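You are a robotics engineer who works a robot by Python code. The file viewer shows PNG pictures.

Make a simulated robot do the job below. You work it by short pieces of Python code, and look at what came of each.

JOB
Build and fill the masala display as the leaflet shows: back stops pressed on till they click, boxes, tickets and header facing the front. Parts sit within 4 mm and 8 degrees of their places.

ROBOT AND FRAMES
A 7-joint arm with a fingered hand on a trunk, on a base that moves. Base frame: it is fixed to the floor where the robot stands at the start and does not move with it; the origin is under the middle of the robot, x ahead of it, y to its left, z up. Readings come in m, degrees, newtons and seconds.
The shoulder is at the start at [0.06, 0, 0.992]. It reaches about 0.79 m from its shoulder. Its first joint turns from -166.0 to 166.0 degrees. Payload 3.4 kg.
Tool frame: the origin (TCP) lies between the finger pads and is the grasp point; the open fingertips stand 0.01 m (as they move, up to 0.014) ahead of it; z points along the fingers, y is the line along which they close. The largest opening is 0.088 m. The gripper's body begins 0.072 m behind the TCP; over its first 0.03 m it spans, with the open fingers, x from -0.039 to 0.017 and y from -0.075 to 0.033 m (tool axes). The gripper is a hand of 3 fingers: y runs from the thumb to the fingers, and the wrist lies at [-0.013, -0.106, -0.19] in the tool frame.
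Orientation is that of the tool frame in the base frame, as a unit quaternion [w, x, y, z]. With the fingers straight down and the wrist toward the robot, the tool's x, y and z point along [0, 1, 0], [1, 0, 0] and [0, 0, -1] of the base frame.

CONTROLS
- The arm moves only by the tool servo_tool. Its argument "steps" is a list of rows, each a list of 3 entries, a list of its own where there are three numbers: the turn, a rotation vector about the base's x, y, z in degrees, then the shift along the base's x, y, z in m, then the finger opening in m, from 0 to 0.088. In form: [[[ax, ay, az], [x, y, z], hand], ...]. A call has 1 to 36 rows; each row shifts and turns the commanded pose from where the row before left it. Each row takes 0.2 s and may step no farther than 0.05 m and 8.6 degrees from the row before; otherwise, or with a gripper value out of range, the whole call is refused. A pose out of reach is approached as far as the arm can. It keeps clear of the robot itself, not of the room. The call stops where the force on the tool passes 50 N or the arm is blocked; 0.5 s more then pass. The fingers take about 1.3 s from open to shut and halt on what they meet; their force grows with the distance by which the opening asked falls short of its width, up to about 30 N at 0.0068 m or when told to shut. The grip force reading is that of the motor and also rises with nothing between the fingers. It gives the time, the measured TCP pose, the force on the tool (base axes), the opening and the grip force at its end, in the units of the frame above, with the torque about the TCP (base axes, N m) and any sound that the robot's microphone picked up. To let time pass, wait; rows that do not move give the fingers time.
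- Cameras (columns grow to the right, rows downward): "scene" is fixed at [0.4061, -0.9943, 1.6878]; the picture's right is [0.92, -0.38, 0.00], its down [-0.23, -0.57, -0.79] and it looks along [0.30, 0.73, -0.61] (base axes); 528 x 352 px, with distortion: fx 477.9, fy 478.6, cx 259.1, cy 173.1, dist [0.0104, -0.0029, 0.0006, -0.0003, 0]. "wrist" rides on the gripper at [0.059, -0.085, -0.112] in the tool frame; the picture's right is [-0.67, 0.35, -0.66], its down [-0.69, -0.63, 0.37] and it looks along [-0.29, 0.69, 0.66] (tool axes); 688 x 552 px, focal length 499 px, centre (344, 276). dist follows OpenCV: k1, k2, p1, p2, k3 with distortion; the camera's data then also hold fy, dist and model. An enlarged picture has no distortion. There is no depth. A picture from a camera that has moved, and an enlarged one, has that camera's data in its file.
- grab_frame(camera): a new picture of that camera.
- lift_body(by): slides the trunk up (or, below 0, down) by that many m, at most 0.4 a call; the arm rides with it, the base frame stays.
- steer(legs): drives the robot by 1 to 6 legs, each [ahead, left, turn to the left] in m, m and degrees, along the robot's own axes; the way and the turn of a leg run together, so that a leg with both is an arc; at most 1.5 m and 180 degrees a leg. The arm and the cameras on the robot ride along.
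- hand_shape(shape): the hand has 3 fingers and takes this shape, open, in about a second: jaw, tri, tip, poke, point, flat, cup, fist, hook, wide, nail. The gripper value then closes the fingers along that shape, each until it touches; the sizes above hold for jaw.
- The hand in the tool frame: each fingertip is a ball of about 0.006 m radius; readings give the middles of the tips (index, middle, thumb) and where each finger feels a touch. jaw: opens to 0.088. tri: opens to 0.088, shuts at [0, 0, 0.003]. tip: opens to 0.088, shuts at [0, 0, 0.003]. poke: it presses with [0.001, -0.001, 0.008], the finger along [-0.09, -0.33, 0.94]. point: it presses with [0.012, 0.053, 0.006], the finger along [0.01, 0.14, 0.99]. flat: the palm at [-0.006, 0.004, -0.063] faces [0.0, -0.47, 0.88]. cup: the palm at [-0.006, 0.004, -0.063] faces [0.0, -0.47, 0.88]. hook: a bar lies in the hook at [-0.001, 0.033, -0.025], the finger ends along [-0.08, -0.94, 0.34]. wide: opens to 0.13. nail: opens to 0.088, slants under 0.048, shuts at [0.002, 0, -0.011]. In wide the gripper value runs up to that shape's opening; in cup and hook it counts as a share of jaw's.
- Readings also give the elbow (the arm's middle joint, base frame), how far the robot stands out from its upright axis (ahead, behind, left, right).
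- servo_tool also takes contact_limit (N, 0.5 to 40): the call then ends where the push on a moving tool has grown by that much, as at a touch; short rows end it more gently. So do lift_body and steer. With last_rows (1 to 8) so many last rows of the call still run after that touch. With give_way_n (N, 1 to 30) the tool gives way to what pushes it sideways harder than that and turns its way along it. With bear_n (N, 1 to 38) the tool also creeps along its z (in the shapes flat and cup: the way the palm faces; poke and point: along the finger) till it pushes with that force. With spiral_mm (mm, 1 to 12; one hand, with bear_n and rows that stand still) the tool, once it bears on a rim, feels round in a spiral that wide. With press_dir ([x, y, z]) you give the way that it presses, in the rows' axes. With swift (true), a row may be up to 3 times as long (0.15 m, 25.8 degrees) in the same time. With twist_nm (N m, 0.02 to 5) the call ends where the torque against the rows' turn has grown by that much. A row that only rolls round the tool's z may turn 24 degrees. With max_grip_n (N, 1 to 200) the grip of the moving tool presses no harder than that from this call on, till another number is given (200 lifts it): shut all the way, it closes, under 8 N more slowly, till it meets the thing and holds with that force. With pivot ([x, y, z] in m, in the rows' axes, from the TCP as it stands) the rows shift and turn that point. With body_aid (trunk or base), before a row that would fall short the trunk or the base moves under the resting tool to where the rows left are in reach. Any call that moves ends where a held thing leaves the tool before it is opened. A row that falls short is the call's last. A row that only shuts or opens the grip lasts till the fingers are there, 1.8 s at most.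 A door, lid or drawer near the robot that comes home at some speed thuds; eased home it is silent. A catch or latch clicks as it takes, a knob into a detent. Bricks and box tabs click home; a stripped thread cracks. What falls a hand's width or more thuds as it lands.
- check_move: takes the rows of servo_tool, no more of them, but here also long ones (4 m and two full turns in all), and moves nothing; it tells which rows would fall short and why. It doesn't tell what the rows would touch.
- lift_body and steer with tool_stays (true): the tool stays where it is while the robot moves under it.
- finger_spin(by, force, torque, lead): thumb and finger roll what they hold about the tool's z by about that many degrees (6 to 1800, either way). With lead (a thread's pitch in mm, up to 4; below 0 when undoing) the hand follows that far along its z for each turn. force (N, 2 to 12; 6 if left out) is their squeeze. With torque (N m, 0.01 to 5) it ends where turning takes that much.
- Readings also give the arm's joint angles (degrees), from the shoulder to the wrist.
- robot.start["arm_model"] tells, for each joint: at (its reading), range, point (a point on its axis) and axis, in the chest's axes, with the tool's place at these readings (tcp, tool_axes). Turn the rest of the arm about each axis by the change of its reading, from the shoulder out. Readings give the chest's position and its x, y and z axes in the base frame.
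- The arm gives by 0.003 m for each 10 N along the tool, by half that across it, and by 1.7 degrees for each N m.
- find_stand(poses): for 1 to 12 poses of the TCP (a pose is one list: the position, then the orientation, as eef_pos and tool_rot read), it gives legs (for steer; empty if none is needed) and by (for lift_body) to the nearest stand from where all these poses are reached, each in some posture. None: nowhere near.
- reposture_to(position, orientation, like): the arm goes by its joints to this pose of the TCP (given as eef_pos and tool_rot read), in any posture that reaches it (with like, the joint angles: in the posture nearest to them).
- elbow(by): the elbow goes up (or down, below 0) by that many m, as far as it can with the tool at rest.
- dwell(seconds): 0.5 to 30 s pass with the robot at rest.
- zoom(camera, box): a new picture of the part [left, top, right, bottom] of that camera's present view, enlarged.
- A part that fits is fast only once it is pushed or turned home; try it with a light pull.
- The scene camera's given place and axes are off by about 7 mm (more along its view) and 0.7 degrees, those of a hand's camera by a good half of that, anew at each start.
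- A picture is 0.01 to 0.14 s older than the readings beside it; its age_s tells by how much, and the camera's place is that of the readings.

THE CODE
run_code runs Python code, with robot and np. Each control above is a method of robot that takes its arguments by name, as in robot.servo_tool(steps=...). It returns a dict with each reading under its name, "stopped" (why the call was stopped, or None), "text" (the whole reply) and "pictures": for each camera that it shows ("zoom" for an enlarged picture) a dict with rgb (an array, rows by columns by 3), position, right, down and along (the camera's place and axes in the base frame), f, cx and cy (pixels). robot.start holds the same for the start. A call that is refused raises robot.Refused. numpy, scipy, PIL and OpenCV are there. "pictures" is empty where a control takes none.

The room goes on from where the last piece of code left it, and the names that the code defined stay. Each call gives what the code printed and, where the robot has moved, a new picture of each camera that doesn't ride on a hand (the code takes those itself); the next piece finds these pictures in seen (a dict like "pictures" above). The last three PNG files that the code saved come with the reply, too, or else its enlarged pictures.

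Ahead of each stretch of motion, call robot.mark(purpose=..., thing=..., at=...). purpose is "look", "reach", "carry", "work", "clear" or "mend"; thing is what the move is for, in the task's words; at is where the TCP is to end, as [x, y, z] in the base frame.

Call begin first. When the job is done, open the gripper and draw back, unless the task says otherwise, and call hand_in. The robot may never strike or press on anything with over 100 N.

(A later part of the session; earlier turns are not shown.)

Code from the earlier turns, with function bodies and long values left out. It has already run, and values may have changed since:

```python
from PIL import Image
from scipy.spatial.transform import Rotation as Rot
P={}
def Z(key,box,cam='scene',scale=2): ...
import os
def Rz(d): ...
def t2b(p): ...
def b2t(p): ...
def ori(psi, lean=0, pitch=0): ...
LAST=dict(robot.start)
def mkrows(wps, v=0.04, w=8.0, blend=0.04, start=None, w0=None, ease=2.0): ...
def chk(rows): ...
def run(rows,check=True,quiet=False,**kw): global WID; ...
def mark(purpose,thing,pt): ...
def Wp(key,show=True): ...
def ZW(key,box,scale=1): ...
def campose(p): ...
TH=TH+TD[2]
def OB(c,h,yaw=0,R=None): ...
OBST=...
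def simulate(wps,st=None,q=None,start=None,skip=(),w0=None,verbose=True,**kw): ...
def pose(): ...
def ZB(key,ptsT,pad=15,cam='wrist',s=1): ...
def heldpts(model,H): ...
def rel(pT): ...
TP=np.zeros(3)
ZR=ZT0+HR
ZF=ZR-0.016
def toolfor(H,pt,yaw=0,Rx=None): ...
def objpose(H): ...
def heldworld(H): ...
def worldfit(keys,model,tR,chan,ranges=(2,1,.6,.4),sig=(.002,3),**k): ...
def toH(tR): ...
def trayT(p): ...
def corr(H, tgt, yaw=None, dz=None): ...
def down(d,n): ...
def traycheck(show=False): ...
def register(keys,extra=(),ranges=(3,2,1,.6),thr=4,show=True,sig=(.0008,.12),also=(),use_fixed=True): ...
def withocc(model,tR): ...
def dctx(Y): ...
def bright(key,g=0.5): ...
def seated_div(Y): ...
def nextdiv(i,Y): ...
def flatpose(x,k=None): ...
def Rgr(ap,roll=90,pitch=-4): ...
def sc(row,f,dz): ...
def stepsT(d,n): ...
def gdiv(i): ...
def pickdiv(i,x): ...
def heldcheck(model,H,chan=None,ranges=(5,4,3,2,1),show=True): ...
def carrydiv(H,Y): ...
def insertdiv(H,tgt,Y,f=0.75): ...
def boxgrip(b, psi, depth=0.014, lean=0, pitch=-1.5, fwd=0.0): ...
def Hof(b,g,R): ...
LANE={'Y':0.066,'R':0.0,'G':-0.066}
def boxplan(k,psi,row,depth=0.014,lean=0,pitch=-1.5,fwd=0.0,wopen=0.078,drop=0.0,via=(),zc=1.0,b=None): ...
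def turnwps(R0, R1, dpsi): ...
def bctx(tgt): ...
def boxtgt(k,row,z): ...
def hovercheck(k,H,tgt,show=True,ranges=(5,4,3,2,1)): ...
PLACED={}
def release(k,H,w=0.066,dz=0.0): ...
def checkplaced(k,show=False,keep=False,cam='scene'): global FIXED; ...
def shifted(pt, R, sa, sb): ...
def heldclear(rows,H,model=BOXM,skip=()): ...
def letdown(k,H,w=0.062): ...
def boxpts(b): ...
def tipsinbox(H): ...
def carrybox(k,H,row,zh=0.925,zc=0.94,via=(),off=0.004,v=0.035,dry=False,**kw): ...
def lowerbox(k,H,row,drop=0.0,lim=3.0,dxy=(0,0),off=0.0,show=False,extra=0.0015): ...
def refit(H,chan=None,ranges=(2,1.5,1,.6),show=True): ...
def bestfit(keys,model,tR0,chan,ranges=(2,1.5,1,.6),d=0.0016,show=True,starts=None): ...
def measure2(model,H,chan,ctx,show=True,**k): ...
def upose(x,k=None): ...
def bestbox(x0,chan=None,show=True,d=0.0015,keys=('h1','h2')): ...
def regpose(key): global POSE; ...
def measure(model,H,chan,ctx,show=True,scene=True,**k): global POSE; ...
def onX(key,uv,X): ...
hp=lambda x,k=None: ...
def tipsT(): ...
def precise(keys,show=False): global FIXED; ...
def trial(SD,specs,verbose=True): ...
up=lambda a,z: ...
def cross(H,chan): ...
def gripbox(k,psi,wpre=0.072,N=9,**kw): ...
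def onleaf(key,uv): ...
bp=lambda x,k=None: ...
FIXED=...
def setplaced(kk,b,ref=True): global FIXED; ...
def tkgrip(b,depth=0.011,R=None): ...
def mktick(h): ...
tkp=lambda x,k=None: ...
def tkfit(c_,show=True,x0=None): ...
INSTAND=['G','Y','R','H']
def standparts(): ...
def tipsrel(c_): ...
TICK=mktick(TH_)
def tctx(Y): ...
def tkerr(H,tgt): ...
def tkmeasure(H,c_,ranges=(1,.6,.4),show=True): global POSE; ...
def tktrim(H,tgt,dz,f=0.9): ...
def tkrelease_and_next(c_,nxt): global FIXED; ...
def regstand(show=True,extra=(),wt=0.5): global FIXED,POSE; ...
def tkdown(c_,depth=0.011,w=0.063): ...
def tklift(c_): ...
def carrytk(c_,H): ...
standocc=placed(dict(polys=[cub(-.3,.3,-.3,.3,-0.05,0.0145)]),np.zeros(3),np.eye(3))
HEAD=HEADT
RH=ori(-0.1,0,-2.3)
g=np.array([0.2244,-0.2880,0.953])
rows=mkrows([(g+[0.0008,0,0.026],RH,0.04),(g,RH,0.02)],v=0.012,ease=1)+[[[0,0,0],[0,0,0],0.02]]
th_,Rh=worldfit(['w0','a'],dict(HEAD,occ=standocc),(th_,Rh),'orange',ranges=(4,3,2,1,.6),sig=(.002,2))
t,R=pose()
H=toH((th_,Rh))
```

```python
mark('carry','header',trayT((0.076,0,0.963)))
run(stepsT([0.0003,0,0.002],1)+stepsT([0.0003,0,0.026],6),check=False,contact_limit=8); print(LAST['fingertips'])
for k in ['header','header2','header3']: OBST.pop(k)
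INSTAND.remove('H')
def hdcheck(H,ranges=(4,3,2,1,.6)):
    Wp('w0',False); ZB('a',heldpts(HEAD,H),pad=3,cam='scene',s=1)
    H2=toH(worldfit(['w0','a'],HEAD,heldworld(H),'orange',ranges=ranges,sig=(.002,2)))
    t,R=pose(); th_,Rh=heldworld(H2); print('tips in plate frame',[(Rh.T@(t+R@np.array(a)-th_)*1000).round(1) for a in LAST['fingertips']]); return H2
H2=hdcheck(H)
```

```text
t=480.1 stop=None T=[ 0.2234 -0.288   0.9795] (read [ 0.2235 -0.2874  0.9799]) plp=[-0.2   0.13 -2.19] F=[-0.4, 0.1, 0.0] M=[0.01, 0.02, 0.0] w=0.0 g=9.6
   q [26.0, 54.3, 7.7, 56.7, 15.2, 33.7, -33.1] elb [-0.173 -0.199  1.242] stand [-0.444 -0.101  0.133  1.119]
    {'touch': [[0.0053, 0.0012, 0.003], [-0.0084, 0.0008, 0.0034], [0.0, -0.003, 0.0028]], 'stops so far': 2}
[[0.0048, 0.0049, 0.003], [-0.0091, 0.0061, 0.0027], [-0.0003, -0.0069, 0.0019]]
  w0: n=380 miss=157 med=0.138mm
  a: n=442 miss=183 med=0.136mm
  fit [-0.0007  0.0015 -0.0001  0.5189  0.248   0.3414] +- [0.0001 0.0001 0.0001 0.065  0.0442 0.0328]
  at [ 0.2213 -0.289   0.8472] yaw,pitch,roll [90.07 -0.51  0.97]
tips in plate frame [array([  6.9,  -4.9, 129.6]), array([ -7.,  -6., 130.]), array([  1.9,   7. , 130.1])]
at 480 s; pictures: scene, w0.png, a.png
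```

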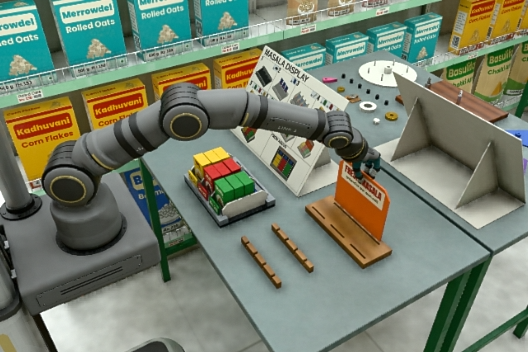

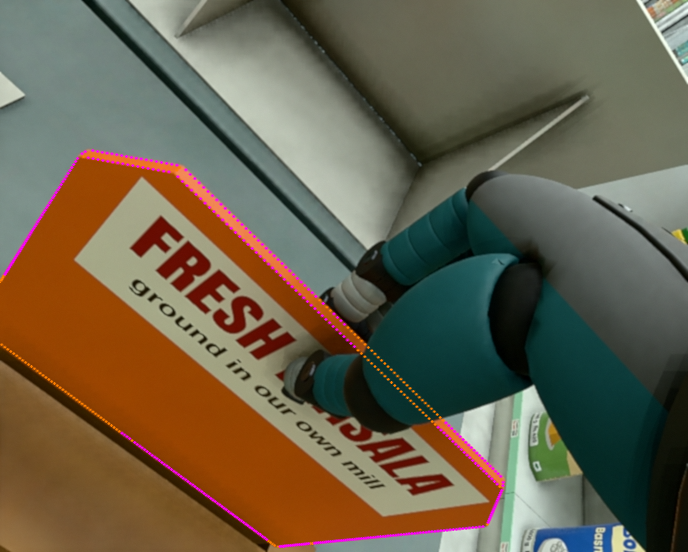

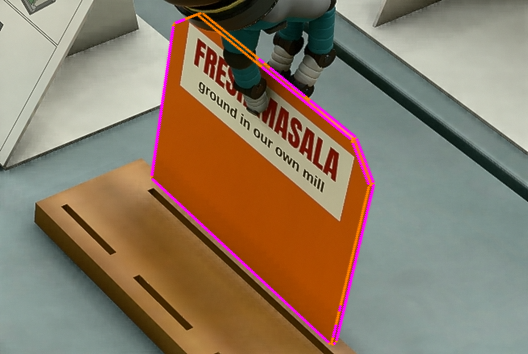

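```python
H=H2; yw=90+TP[2]
tgt=trayT((0.0768,0,ZR+0.007))
ow=[(0.205,-0.287,0.875),(0.108,-0.24,0.908),(0.087,-0.02,0.908),tgt+[0.002,0,0.028],tgt]
wps=[(*toolfor(H,np.array(a),yw),0) for a in ow]
simulate([(a,b,0.004) for a,b,c in wps],w0=0.004,skip=['table','tray'],blend=0.03)
rows=mkrows(wps,v=0.025,blend=0.03,ease=3); heldclear(rows,H,HEAD,skip=['table','tray'])
ok,t=chk(rows+down(0.024,1)); print(ok,t,len(rows)); assert ok
run(rows); print(LAST['fingertips'])
def hdctx(): return [trayT((x_,d,ZR)) for x_ in (0.058,0.088) for d in (-0.115,0.115)]
def hdmeasure(H,ranges=(1.5,1,.6),show=True,sig=(.001,1.5)):
    global POSE
    POSE=campose(robot.grab_frame(camera='wrist')['pictures']['wrist'])
    pts=heldpts(HEAD,H); o,_=objpose(H)
    Wp('h0',False); ZB('h4',hdctx()+[trayT((0.03,0.0,0.915))],pad=10); ZB('h2',pts+hdctx(),pad=3,cam='scene'); ZB('h3',[trayT((0.076+a,-0.09+b,z)) for a in (-.02,.02) for b in (-.025,.04) for z in (ZR,ZR+0.03)],pad=2,cam='scene')
    register(['h0','h4'],extra=[(HEAD,*heldworld(H))],show=show,sig=(.001,.05)); regpose('h4')
    H2=toH(worldfit(['h0','h4','h2','h3'],withocc(HEAD,heldworld(H)),heldworld(H),'orange',ranges=ranges,sig=sig,show=show))
    os.remove('h2.png'); return H2
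H2=hdmeasure(H,ranges=(4,3,2,1,.6)); tkerr(H2,tgt)
```

```text
13 rows; q [-31.  17. -17. 117. -37.  10.  51.] margin 30 elb [-0.29 -0.05  1.36] [(0.071, 'thumb', 'pR1'), (0.079, 'thumb', 'pY2'), (0.079, 'upper', 'chest'), (0.08, 'fingers', 'pR1'), (0.08, 'thumb', 'pG1'), (0.08, 'thumb', 'stopM')]
held [(0.008, 'div-0.033'), (0.008, 'div0.033'), (0.01, 'div-0.099'), (0.01, 'div0.099'), (0.011, 'tstand'), (0.039, 'stopL')]
True every row is in reach
fingertips at the last pose, as now bent (base frame): [[0.78, 0.02, 0.96], [0.782, 0.007, 0.96], [0.769, 0.014, 0.96]] 20
t=485.3 stop=None T=[0.0761 0.0027 0.9872] (read [0.076  0.0026 0.9874]) plp=[-0.2  -0.56 -3.32] F=[-0.7, -0.6, -0.8] M=[-0.01, -0.01, -0.01] w=0.0 g=10.5
   q [-31.2, 17.3, -17.8, 116.6, -35.0, 9.8, 48.8] elb [-0.285 -0.054  1.357] stand [-0.444 -0.101  0.133  1.119]
    {'touch': [[0.0055, 0.0015, 0.0025], [-0.0096, 0.0004, 0.0035], [0.0002, -0.0018, 0.0033]], 'stops so far': 2}
[[0.0048, 0.0049, 0.003], [-0.0091, 0.0061, 0.0027], [-0.0003, -0.0069, 0.0019]]
  reg h0: n=354 med=0.086mm  reg h4: n=390 med=0.153mm dv [-0.805   1.2821 -0.4807] [0.2417 0.2535 0.0803]
  h0: n=414 miss=123 med=0.138mm
  h4: n=208 miss=329 med=0.049mm
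  h2: n=479 miss=116 med=0.147mm
  h3: n=127 miss=468 med=0.079mm
  fit [-0.0011  0.0004 -0.0003  0.1912  0.6042 -0.4369] +- [0.     0.0001 0.0001 0.0517 0.0236 0.028 ]
  at [0.0758 0.0003 0.8544] yaw,pitch,roll [89.61 -0.07  0.06]
err mm [-0.92 -0.18  0.33] yaw -0.39 side tilt -0.07 fore-aft tilt 0.06
at 485 s; pictures: scene, h0.png, h4.png, h3.png
```

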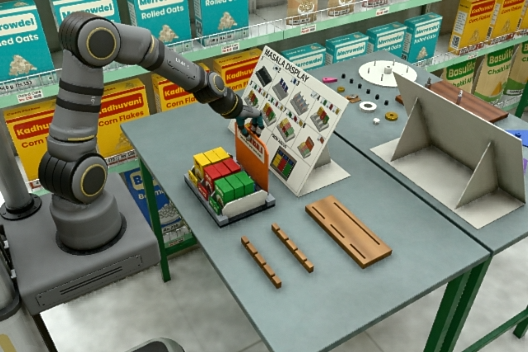

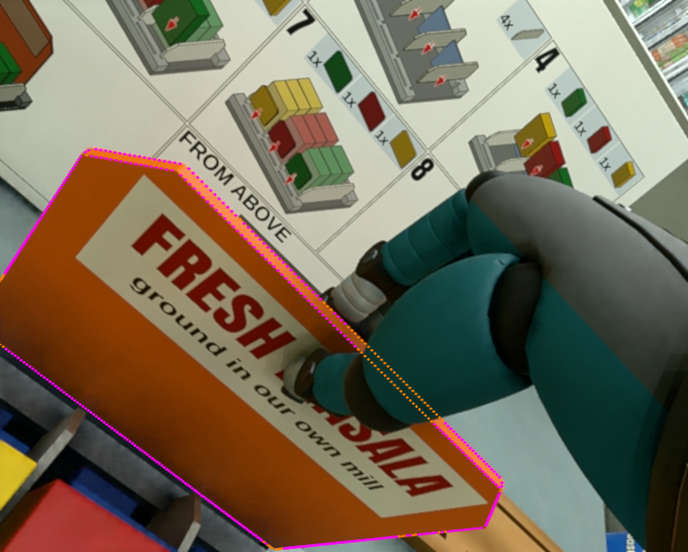

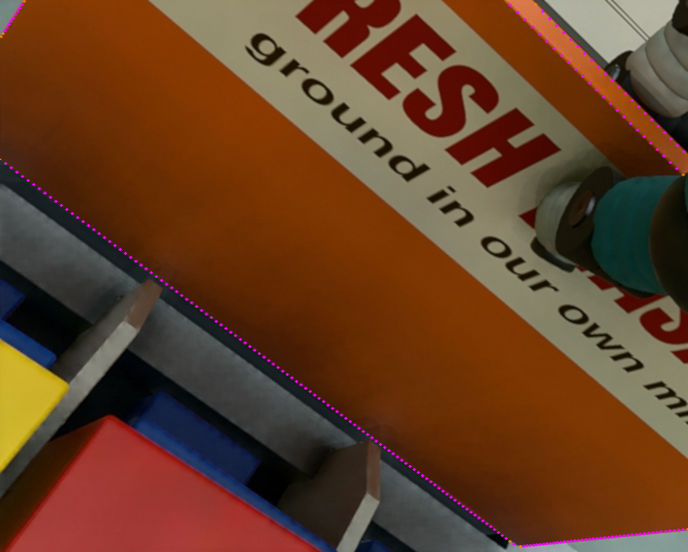

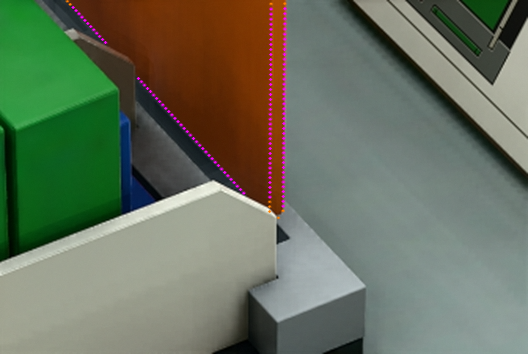

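```python
H=H2; tgt=trayT((0.076,0,ZR+0.0025))
run([sc(corr(H,tgt,yaw=yw,dz=0),0.9,-0.0047)],check=False)
H2=hdmeasure(H,ranges=(1.5,1,.6)); tkerr(H2,tgt)
```

```text
t=485.8 stop=None T=[0.0766 0.003  0.981 ] (read [0.0778 0.0036 0.9811]) plp=[ 0.29 -0.61 -3.37] F=[0.2, -0.2, -0.6] M=[0.01, -0.02, -0.02] w=0.0 g=10.2
   q [-31.4, 18.2, -18.2, 116.6, -35.3, 8.6, 49.1] elb [-0.282 -0.053  1.356] stand [-0.444 -0.1    0.133  1.118]
    {'touch': [[0.0051, 0.0015, 0.003], [-0.0087, 0.0012, 0.003], [-0.0003, -0.0018, 0.0026]], 'stops so far': 2}
  reg h0: n=258 med=0.164mm  reg h4: n=291 med=0.111mm dv [-0.8456  0.581   0.1774] [0.1222 0.2522 0.0466]
  h0: n=396 miss=128 med=0.114mm
  h4: n=205 miss=319 med=0.039mm
  h2: n=447 miss=106 med=0.365mm
  h3: n=116 miss=437 med=0.085mm
  fit [-0.0003  0.0002  0.      0.0272  0.1221 -0.0356] +- [0.0001 0.0001 0.0001 0.0658 0.027  0.036 ]
  at [0.0766 0.0007 0.8481] yaw,pitch,roll [90.01 -0.01  0.21]
err mm [ 0.67  0.15 -1.52] yaw 0.01 side tilt -0.01 fore-aft tilt 0.21
at 486 s; pictures: scene, h0.png, h4.png, h3.png
```

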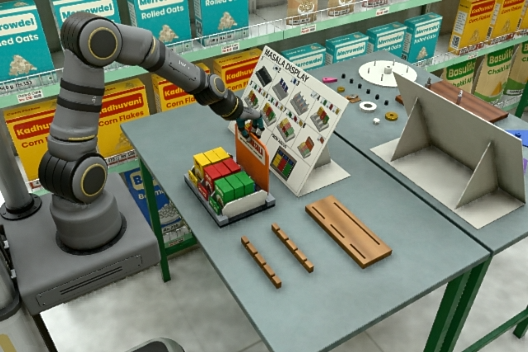

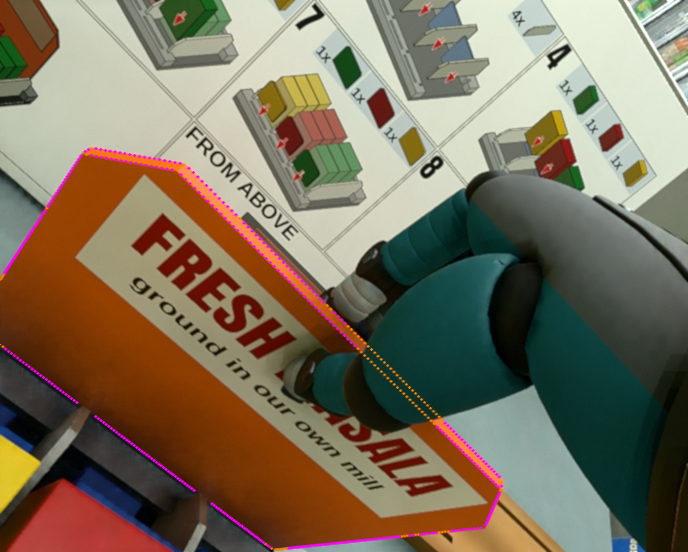

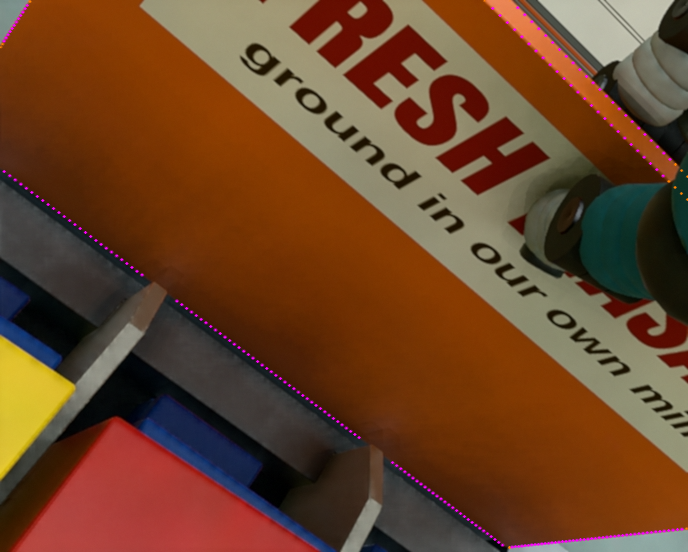

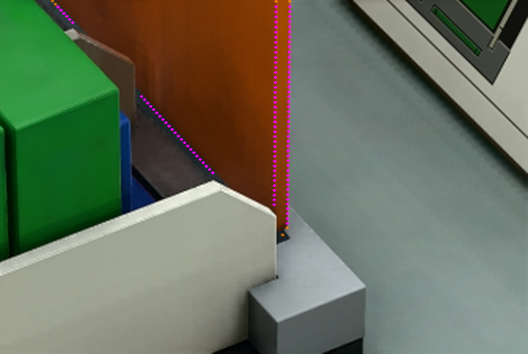

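```python
H=H2
run(stepsT([-0.0007,-0.0001,-0.0002],1)+stepsT([0,0,-0.0048],3),check=False,contact_limit=2.5)
H2=hdmeasure(H,ranges=(2,1.5,1,.6)); tkerr(H2,trayT((0.076,0,ZF))); print('slip',((H2[0]-H[0])*1000).round(1))
```

```text
t=487.0 stop=None T=[0.0763 0.0037 0.9764] (read [0.0766 0.0035 0.977 ]) plp=[ 0.28 -0.5  -3.38] F=[-0.2, 0.5, -0.4] M=[0.02, 0.0, 0.0] w=0.0 g=10.4
   q [-32.5, 18.8, -19.3, 116.9, -35.9, 7.9, 50.0] elb [-0.28  -0.048  1.356] stand [-0.444 -0.1    0.133  1.118]
    {'touch': [[0.0059, 0.0018, 0.0028], [-0.0096, 0.002, 0.0033], [0.0009, -0.0027, 0.0025]], 'stops so far': 2}
  reg h0: n=254 med=0.139mm  reg h4: n=278 med=0.095mm dv [-0.2103  0.8591 -0.5745] [ 0.0986  0.2725 -0.0139]
  h0: n=306 miss=110 med=0.101mm
  h4: n=105 miss=311 med=0.096mm
  h2: n=394 miss=98 med=0.225mm
  h3: n=87 miss=405 med=0.069mm
  fit [ 0.0002 -0.0002  0.0001 -0.2671 -0.088   0.2032] +- [0.0001 0.0001 0.0001 0.0545 0.049  0.0293]
  at [0.0759 0.0008 0.8444] yaw,pitch,roll [90.22  0.22  0.18]
err mm [-0.03  0.28 13.24] yaw 0.22 side tilt 0.22 fore-aft tilt 0.18
slip [-0.3  0.1 -0.1]
at 487 s; pictures: scene, h0.png, h4.png, h3.png
```

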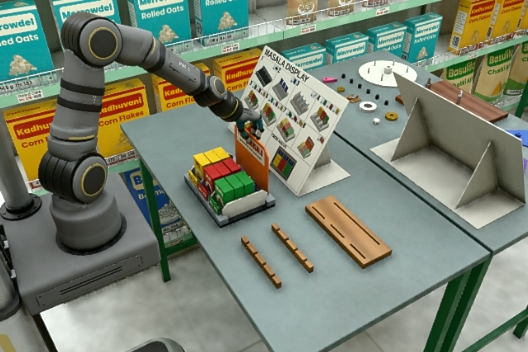

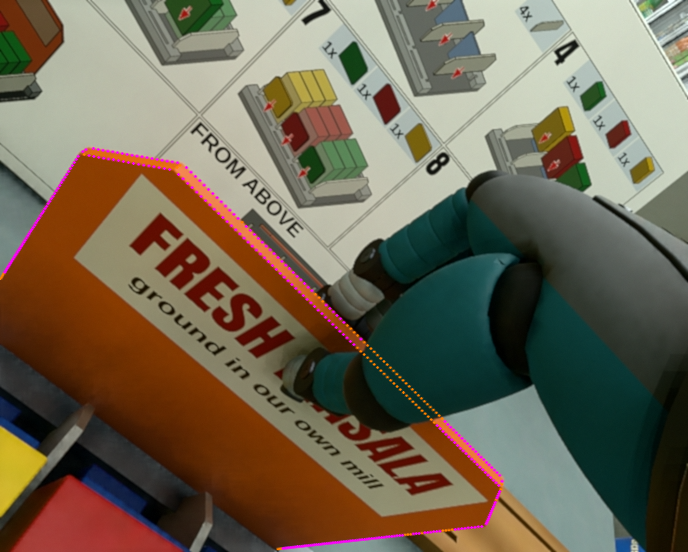

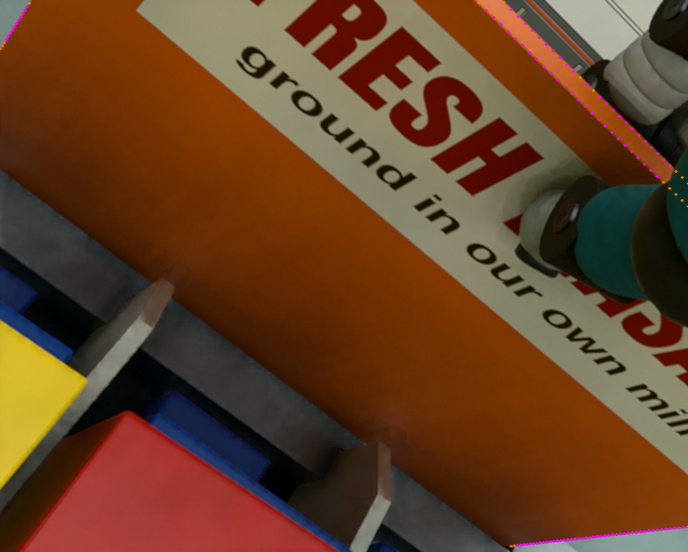

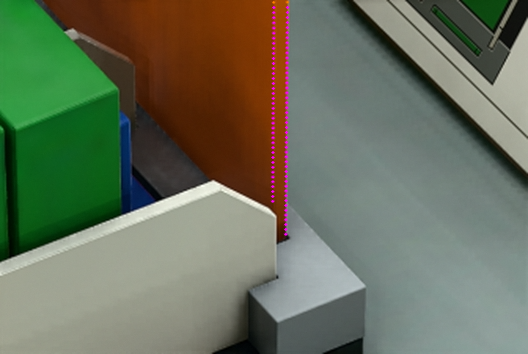

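```python
H=H2
run(stepsT([0.0002,-0.0003,-0.0145],6),check=False,contact_limit=3.5)
H2=hdmeasure(H,ranges=(2,1.5,1,.6)); tkerr(H2,trayT((0.076,0,ZF))); print('slip',((H2[0]-H[0])*1000).round(1))
```

```text
t=488.6 stop=None T=[0.0753 0.0032 0.9637] (read [0.0762 0.0037 0.9631]) plp=[ 0.28 -0.5  -3.37] F=[-0.2, -1.2, 1.1] M=[0.0, -0.03, -0.01] w=0.0 g=10.1
   q [-35.8, 21.3, -23.1, 117.4, -36.8, 5.1, 52.4] elb [-0.276 -0.039  1.346] stand [-0.444 -0.1    0.133  1.118]
    {'touch': [[0.0068, 0.0021, 0.0033], [-0.0089, 0.0022, 0.0025], [0.0013, -0.0027, 0.0033]], 'stops so far': 2}
  reg h0: n=267 med=0.132mm  reg h4: n=285 med=0.079mm dv [-1.2969  1.1138  0.4564] [0.1428 0.3965 0.0457]
  h0: n=293 miss=104 med=0.111mm
  h4: n=115 miss=282 med=0.066mm
  h2: n=370 miss=95 med=0.283mm
  h3: n=89 miss=376 med=0.089mm
  fit [ 0.0001 -0.      0.0002 -0.0158 -0.0178 -0.0152] +- [0.0001 0.0001 0.0001 0.0599 0.0648 0.0294]
  at [0.0758 0.0002 0.8306] yaw,pitch,roll [90.15  0.27  0.04]
err mm [-0.11 -0.32 -0.56] yaw 0.15 side tilt 0.27 fore-aft tilt 0.04
slip [-0.1  0.2 -0.2]
at 489 s; pictures: scene, h0.png, h4.png, h3.png
```

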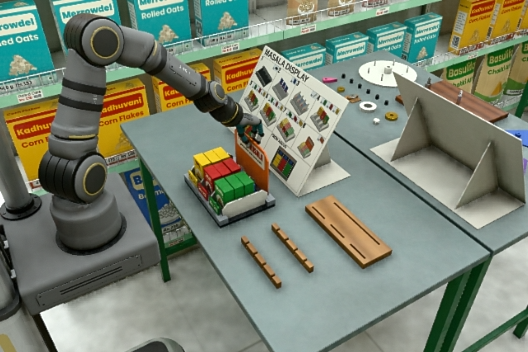

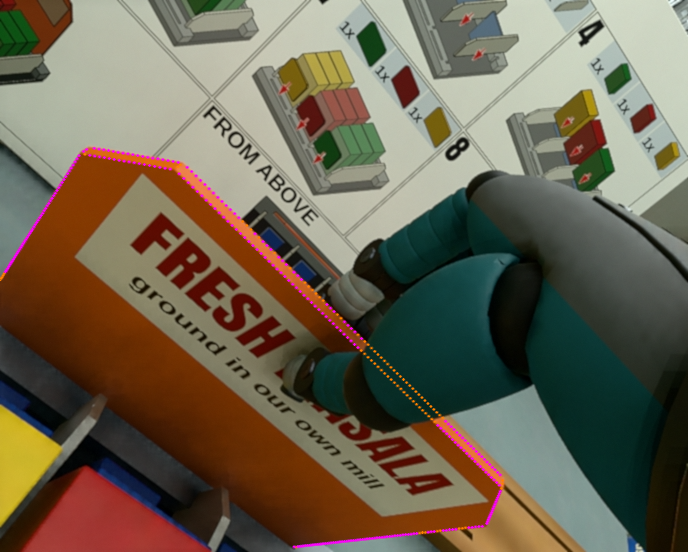

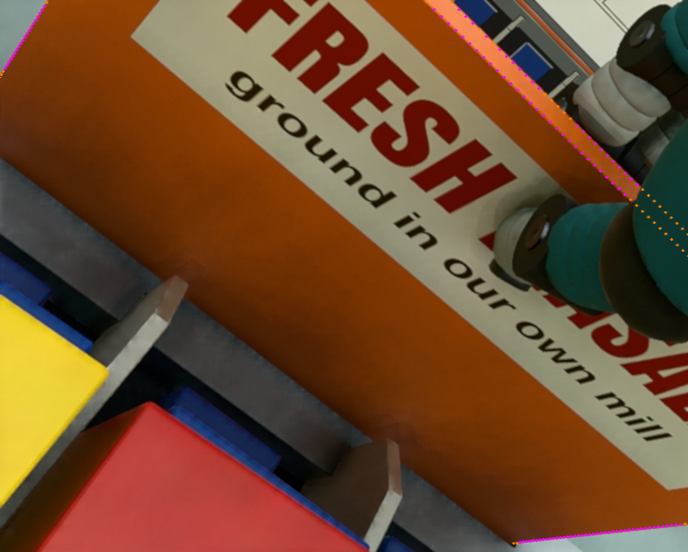

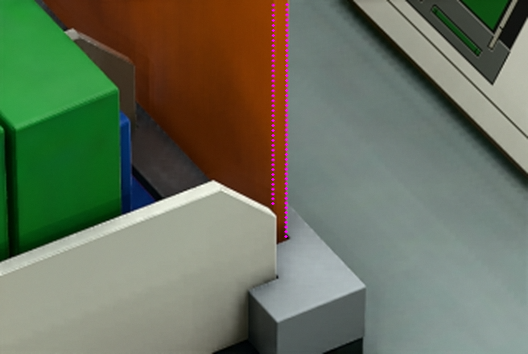

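```python
p=b2t(pose()[0])
OBST['phead']=OB(trayT((0.076,0,ZF+.075)),[.002,.09,.075])
end=np.array([-0.06,-0.03,1.075]); RE=ori(0,0,14)
wps=[(p+[0,0,0.05],None,0.04),(np.r_[p[0]-0.02,p[1],1.05],None,0.05),(end,RE,0.06)]
simulate(wps,w0=0.035,skip=['table','tray'],blend=0.025)
rows=mkrows(wps,w0=0.035,blend=0.025); ok,t=chk(rows); print(ok,t); assert ok
mark('clear','header',end)
run([[[0,0,0],[0,0,0],0.035]]); print(LAST['fingertips'])
assert LAST['width']>0.028
run(rows)
Wp('w0')
ZB('t2',[trayT((a,y,z)) for a in (-.09,.09) for y in (-.115,.115) for z in (0.82,0.95)],pad=4,cam='scene',s=1)
```

```text
8 rows; q [-25. -13. -11. 127. -11.  44.  20.] margin 20 elb [-0.4  -0.12  1.38] [(0.014, 'fingers', 'phead'), (0.015, 'thumb', 'phead'), (0.04, 'palm', 'phead'), (0.049, 'thumb', 'pR1'), (0.059, 'thumb', 'pY2'), (0.06, 'thumb', 'stopM')]
True every row is in reach
fingertips at the last pose, as now bent (base frame): [[0.649, -0.032, 1.07], [0.652, -0.046, 1.07], [0.64, -0.038, 1.074]]
t=490.1 stop=None T=[0.076  0.0032 0.9619] (read [0.0754 0.0039 0.9641]) plp=[ 0.4  -0.54 -3.37] F=[-0.5, 0.4, 0.0] M=[-0.01, 0.02, 0.02] w=0.034 g=0.0
   q [-35.8, 21.3, -23.1, 117.5, -36.8, 5.0, 52.4] elb [-0.276 -0.039  1.346] stand [-0.444 -0.1    0.133  1.118]
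    {'mean force': [-0.03, -0.01, 0.51], 'stops so far': 2}
[[0.0049, 0.0227, 0.004], [-0.0086, 0.0237, 0.0026], [-0.0001, -0.024, 0.003]]
t=492.4 stop=None T=[-0.0593 -0.026   1.0738] (read [-0.0598 -0.0253  1.0734]) plp=[ 0.27  0.21 14.29] F=[0.5, -0.3, -0.1] M=[-0.03, -0.01, -0.06] w=0.0613 g=0.1
   q [-23.6, -12.2, -10.0, 126.2, -10.0, 44.0, 19.3] elb [-0.402 -0.115  1.379] stand [-0.444 -0.1    0.133  1.118]
    {'stops so far': 2}
at 492 s; pictures: scene, w0.png, t2.png
```

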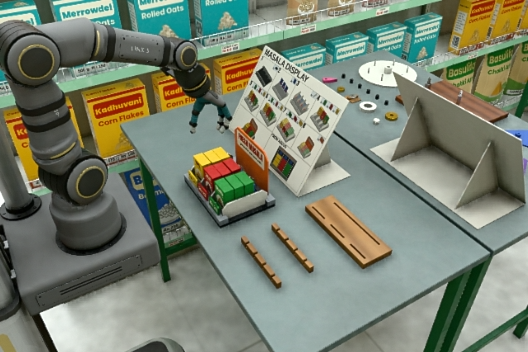

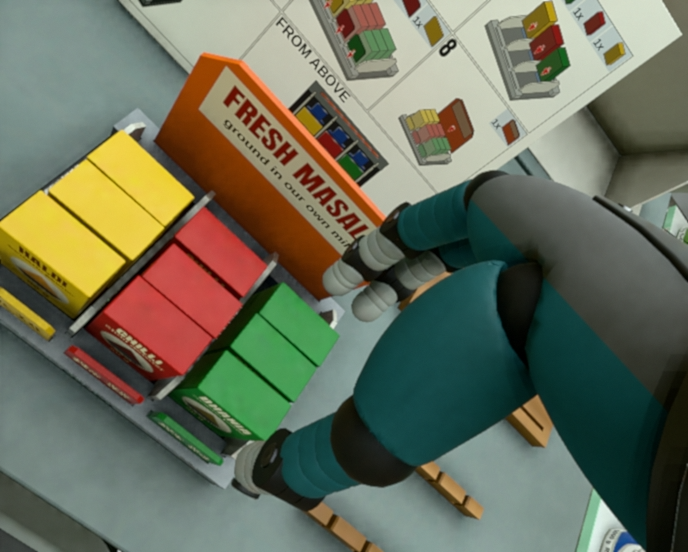

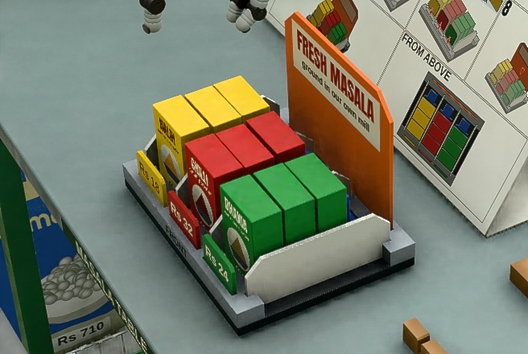

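```python
print(PLACED); print([m.get('name') for m,t,R in FIXED])
ZW('l1',[380,80,540,190],1); Z('l2',[258,135,310,185],scale=1)
```

```text
{'Y2': array([  0.0156,   0.0669, 180.6   ]), 'G1': array([  0.0162,  -0.0662, 180.9   ]), 'R1': array([  0.0155,   0.0034, 181.2241]), 'Y1': array([ -0.0134,   0.0657, 181.    ]), 'G2': array([ -0.0129,  -0.0657, 179.9   ]), 'R2': array([ -0.0157,   0.0003, 181.1972]), 'Y3': array([ -0.0434,   0.0669, 181.1   ]), 'G3': array([ -0.0433,  -0.0655, 180.7   ]), 'R3': array([ -0.044 ,   0.0013, 180.1221])}
[None, None, None, None, None, None, None, 'Y2', 'Y1', 'Y3', 'G1', 'G2', 'G3', 'R3', 'R2', 'R1', 'tG', 'tY', 'tR']
at 492 s; pictures: l1.png, l2.png
```

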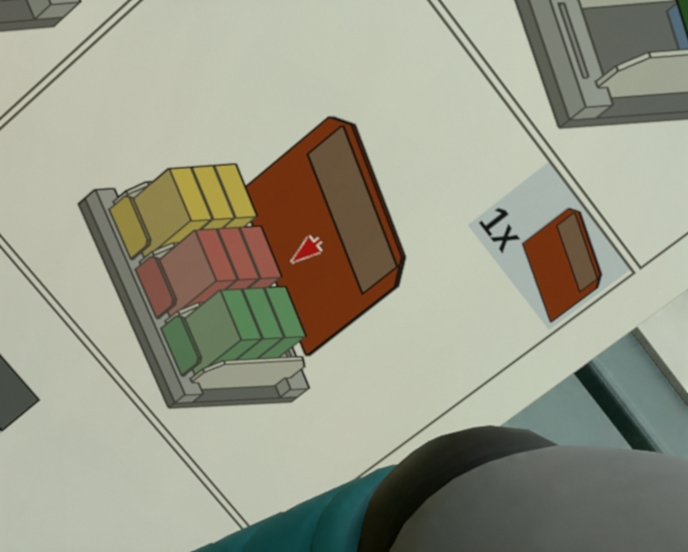

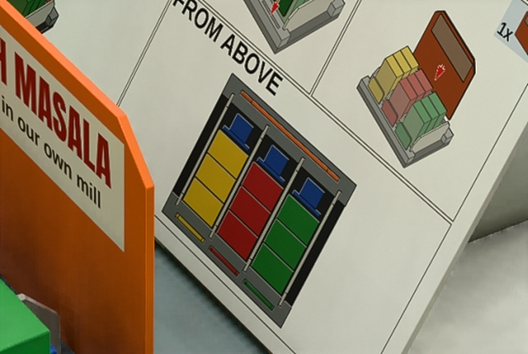

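```python
POSE=campose(robot.grab_frame(camera='wrist')['pictures']['wrist'])
FIXED.append((dict(HEAD,name='head',ref=False),t2b(trayT((0.076,0,ZF))),Rz(TH+90+TP[2])))
print('tray',traycheck(),TP)
OLD={k:v.copy() for k,v in PLACED.items()}
precise(list(PLACED.keys()))
for k,b in PLACED.items():
    X=[0.0144,-0.0148,-0.0441][int(np.argmin(np.abs(np.array([0.0144,-0.0148,-0.0441])-b[0])))]
    tg=trayT((X,LANE[k[0]],ZF)); print(k,'err mm',((b[:2]-tg[:2])*1000).round(1),round(np.linalg.norm(b[:2]-tg[:2])*1000,1),'yaw',round(b[2]-180,1),'before',((OLD[k][:2]-tg[:2])*1000).round(1))
```

```text
tr: n=233 miss=29 med=0.075mm
  fit [-0.0002  0.0005  0.0899] +- [0.0001 0.0001 0.0427]
tray [-0.0002  0.0005  0.0899] [-0.0001  0.0005  0.0219]
  reg m0: n=1895 med=0.296mm dv [-0.8593  3.3437  0.4495] [0.4072 0.1734 0.2296]
Y2
  mY2: n=106 miss=4 med=0.083mm
  sY2: n=68 miss=3 med=0.291mm
  fit [  0.0155   0.0663 180.3611] +- [0.0001 0.0001 0.2477]
G1
  mG1: n=93 miss=5 med=0.067mm
  sG1: n=104 miss=9 med=0.236mm
  fit [  0.016   -0.0668 180.4632] +- [0.0001 0.0001 0.1825]
R1
  mR1: n=146 miss=4 med=0.191mm
  sR1: n=100 miss=15 med=0.189mm
  fit [  0.0158   0.0032 180.7482] +- [0.0001 0.0001 0.1799]
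Y1
  mY1: n=190 miss=3 med=0.224mm
  sY1: n=28 miss=8 med=0.598mm
  fit [ -0.0137   0.0645 182.8245] +- [0.0001 0.0001 0.2892]
G2
  mG2: n=71 miss=0 med=0.049mm
  sG2: n=73 miss=1 med=0.315mm
  fit [ -0.0134  -0.0658 179.817 ] +- [0.0001 0.0001 0.2068]
R2
  mR2: n=121 miss=0 med=0.065mm
  sR2: n=71 miss=1 med=0.346mm
  fit [ -0.0156  -0.     180.5199] +- [0.0001 0.0001 0.231 ]
Y3
  mY3: n=231 miss=76 med=0.100mm
  sY3: n=160 miss=7 med=0.219mm
  fit [ -0.0435   0.0666 180.9226] +- [0.     0.     0.1101]
G3
  mG3: n=226 miss=24 med=0.095mm
  sG3: n=194 miss=6 med=0.284mm
  fit [ -0.0434  -0.0656 180.9685] +- [0.     0.0001 0.096 ]
R3
  mR3: n=242 miss=7 med=0.066mm
  sR3: n=136 miss=6 med=0.135mm
  fit [ -0.044    0.0011 179.9149] +- [0.     0.     0.1018]
Y2 err mm [ 1.2 -0.2] 1.2 yaw 0.4 before [1.3 0.4]
G1 err mm [ 1.6 -1.3] 2.1 yaw 0.5 before [ 1.8 -0.7]
R1 err mm [1.5 2.7] 3.1 yaw 0.7 before [1.2 3. ]
Y1 err mm [ 1.1 -1.9] 2.2 yaw 2.8 before [ 1.5 -0.8]
G2 err mm [ 1.5 -0.3] 1.5 yaw -0.2 before [ 1.9 -0.2]
R2 err mm [-0.7 -0.5] 0.8 yaw 0.5 before [-0.9 -0.2]
Y3 err mm [0.7 0.2] 0.7 yaw 0.9 before [0.8 0.4]
G3 err mm [ 0.7 -0. ] 0.7 yaw 1.0 before [0.8 0. ]
R3 err mm [0.2 0.7] 0.7 yaw -0.1 before [0.2 0.8]
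at 492 s; pictures: 1778_zoom.png, 1780_zoom.png, 1782_zoom.png
```

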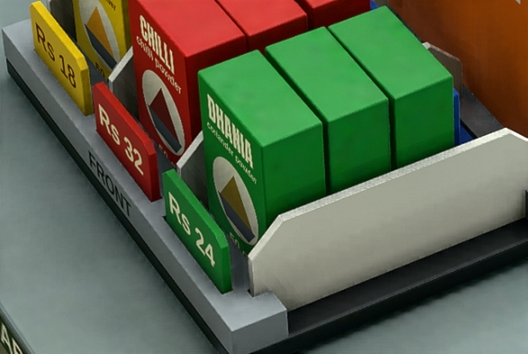

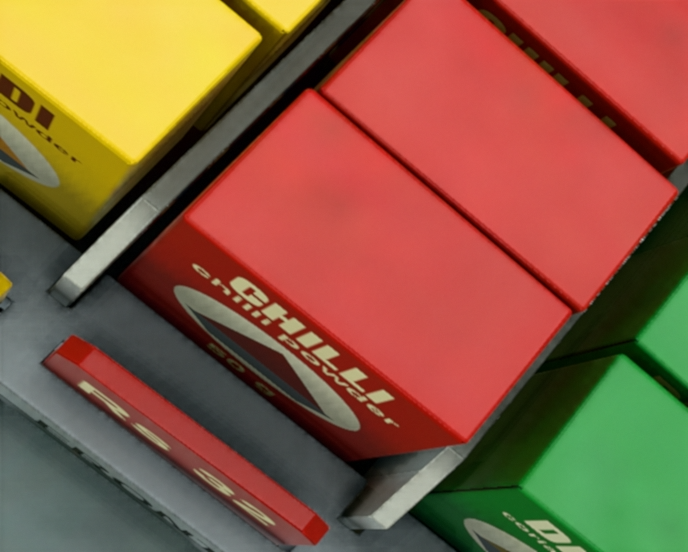

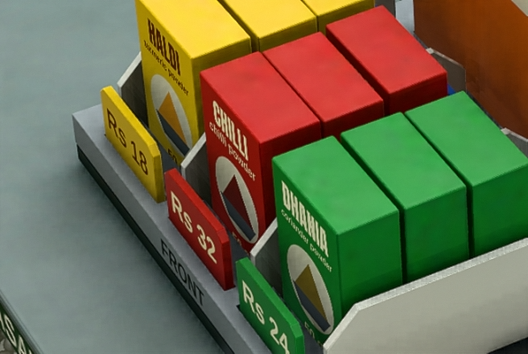

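```python
for nm,M,X,Y,ch in [('tY',TICK,-0.076,LANE['Y'],None),('tR',TICK,-0.076,0,None),('tG',TICK,-0.076,LANE['G'],None),('head',HEAD,0.076,0,'orange')]:
    keep=FIXED; FIXED=[f for f in FIXED if f[0].get('name')!=nm]
    tR0=(t2b(trayT((X,Y,ZF))),Rz(TH+90+TP[2])); pts=[b2t(tR0[0]+tR0[1]@v) for v in M['polys'][0]['V']]
    ZB('f1',pts,pad=12); ZB('f2',pts,pad=4,cam='scene'); P['f1']['dv']=P['m0']['dv']
    t,R=worldfit(['f1','f2'],withocc(M,tR0),tR0,ch,ranges=(3,2,1,.6) if nm=='head' else (1.5,1,.6),sig=(.001,1.5),show=(nm=='head'))
    h=0.075 if nm=='head' else 0.022
    print(nm,'centre err mm',((b2t(t+R@[0,0,h])-trayT((X,Y,ZF+h)))*1000).round(1)); FIXED=keep
```

```text
f1: n=71 miss=57 med=0.064mm
  f2: n=104 miss=8 med=0.052mm
  fit [-0.0002 -0.0002  0.0001 -0.3951 -0.1917  0.1123] +- [0.0002 0.0002 0.0002 0.3467 0.3037 0.1128]
  at [-0.0763  0.0663  0.8312] yaw,pitch,roll [90.13  0.42 -0.13]
tY centre err mm [-0.3 -0.   0.1]
  f1: n=109 miss=3 med=0.090mm
  f2: n=108 miss=5 med=0.065mm
  fit [-0.0001 -0.      0.0003 -0.1907  0.0036  0.8846] +- [0.0002 0.0002 0.0001 0.3612 0.306  0.1334]
  at [-0.0762  0.0004  0.8314] yaw,pitch,roll [90.91  0.19  0.03]
tR centre err mm [-0.1  0.1  0.3]
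  f1: n=121 miss=7 med=0.086mm
  f2: n=110 miss=13 med=0.044mm
  fit [ 0.0007 -0.001   0.0004 -0.5196 -0.4275 -0.2157] +- [0.0002 0.0003 0.0002 0.4886 0.2783 0.0993]
  at [-0.0755 -0.0667  0.8315] yaw,pitch,roll [89.8   0.58 -0.34]
tG centre err mm [ 0.4 -0.9  0.4]
  f1: n=265 miss=153 med=0.107mm
  f2: n=435 miss=30 med=0.177mm
  fit [-0.0006 -0.0009 -0.0001 -0.2553  0.05   -0.0545] +- [0.0002 0.0001 0.0002 0.0864 0.1033 0.0364]
  at [ 0.0752 -0.0003  0.8311] yaw,pitch,roll [89.97  0.24  0.09]
head centre err mm [-0.6 -0.5 -0.1]
at 492 s; pictures: f1.png, f2.png
```

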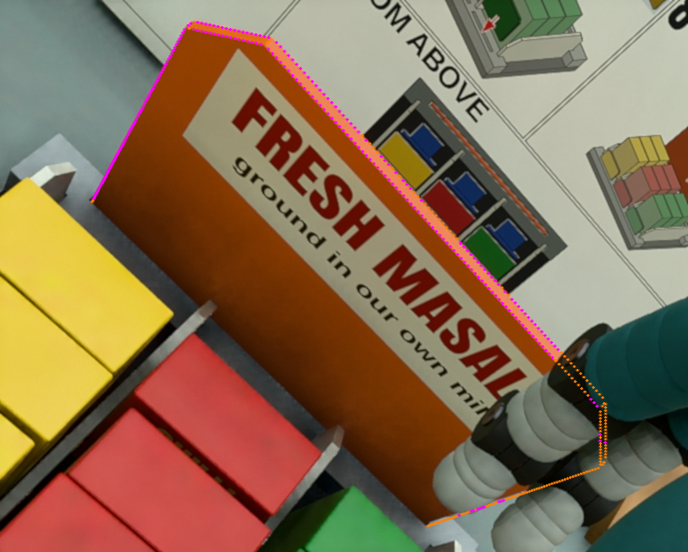

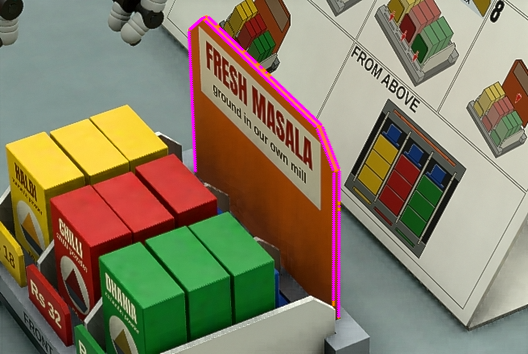

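```python
a=robot.start['pictures']['scene']['rgb']; b=robot.grab_frame(camera='scene')['pictures']['scene']['rgb']
for f in ('f1.png','f2.png'):
    if os.path.exists(f): os.remove(f)
Image.fromarray(np.vstack([a,b])).resize((1056,1408),Image.LANCZOS).save('cmp.png')
```

```text
at 492 s; pictures: cmp.png
```

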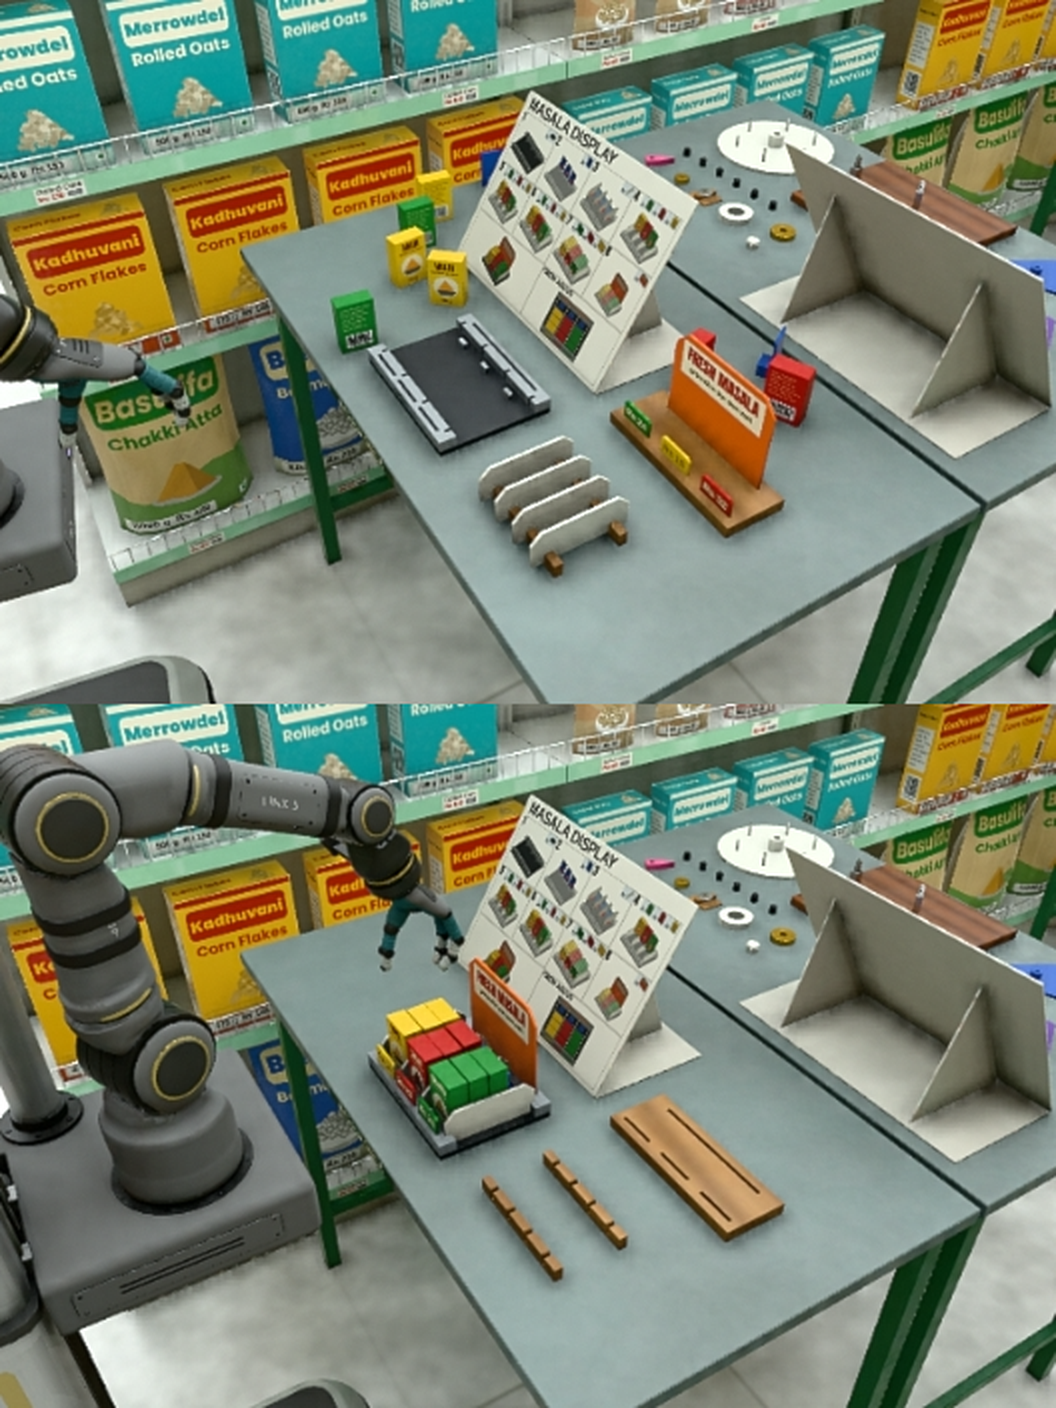

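Request:
hand_in()

```text
Handed in.
```

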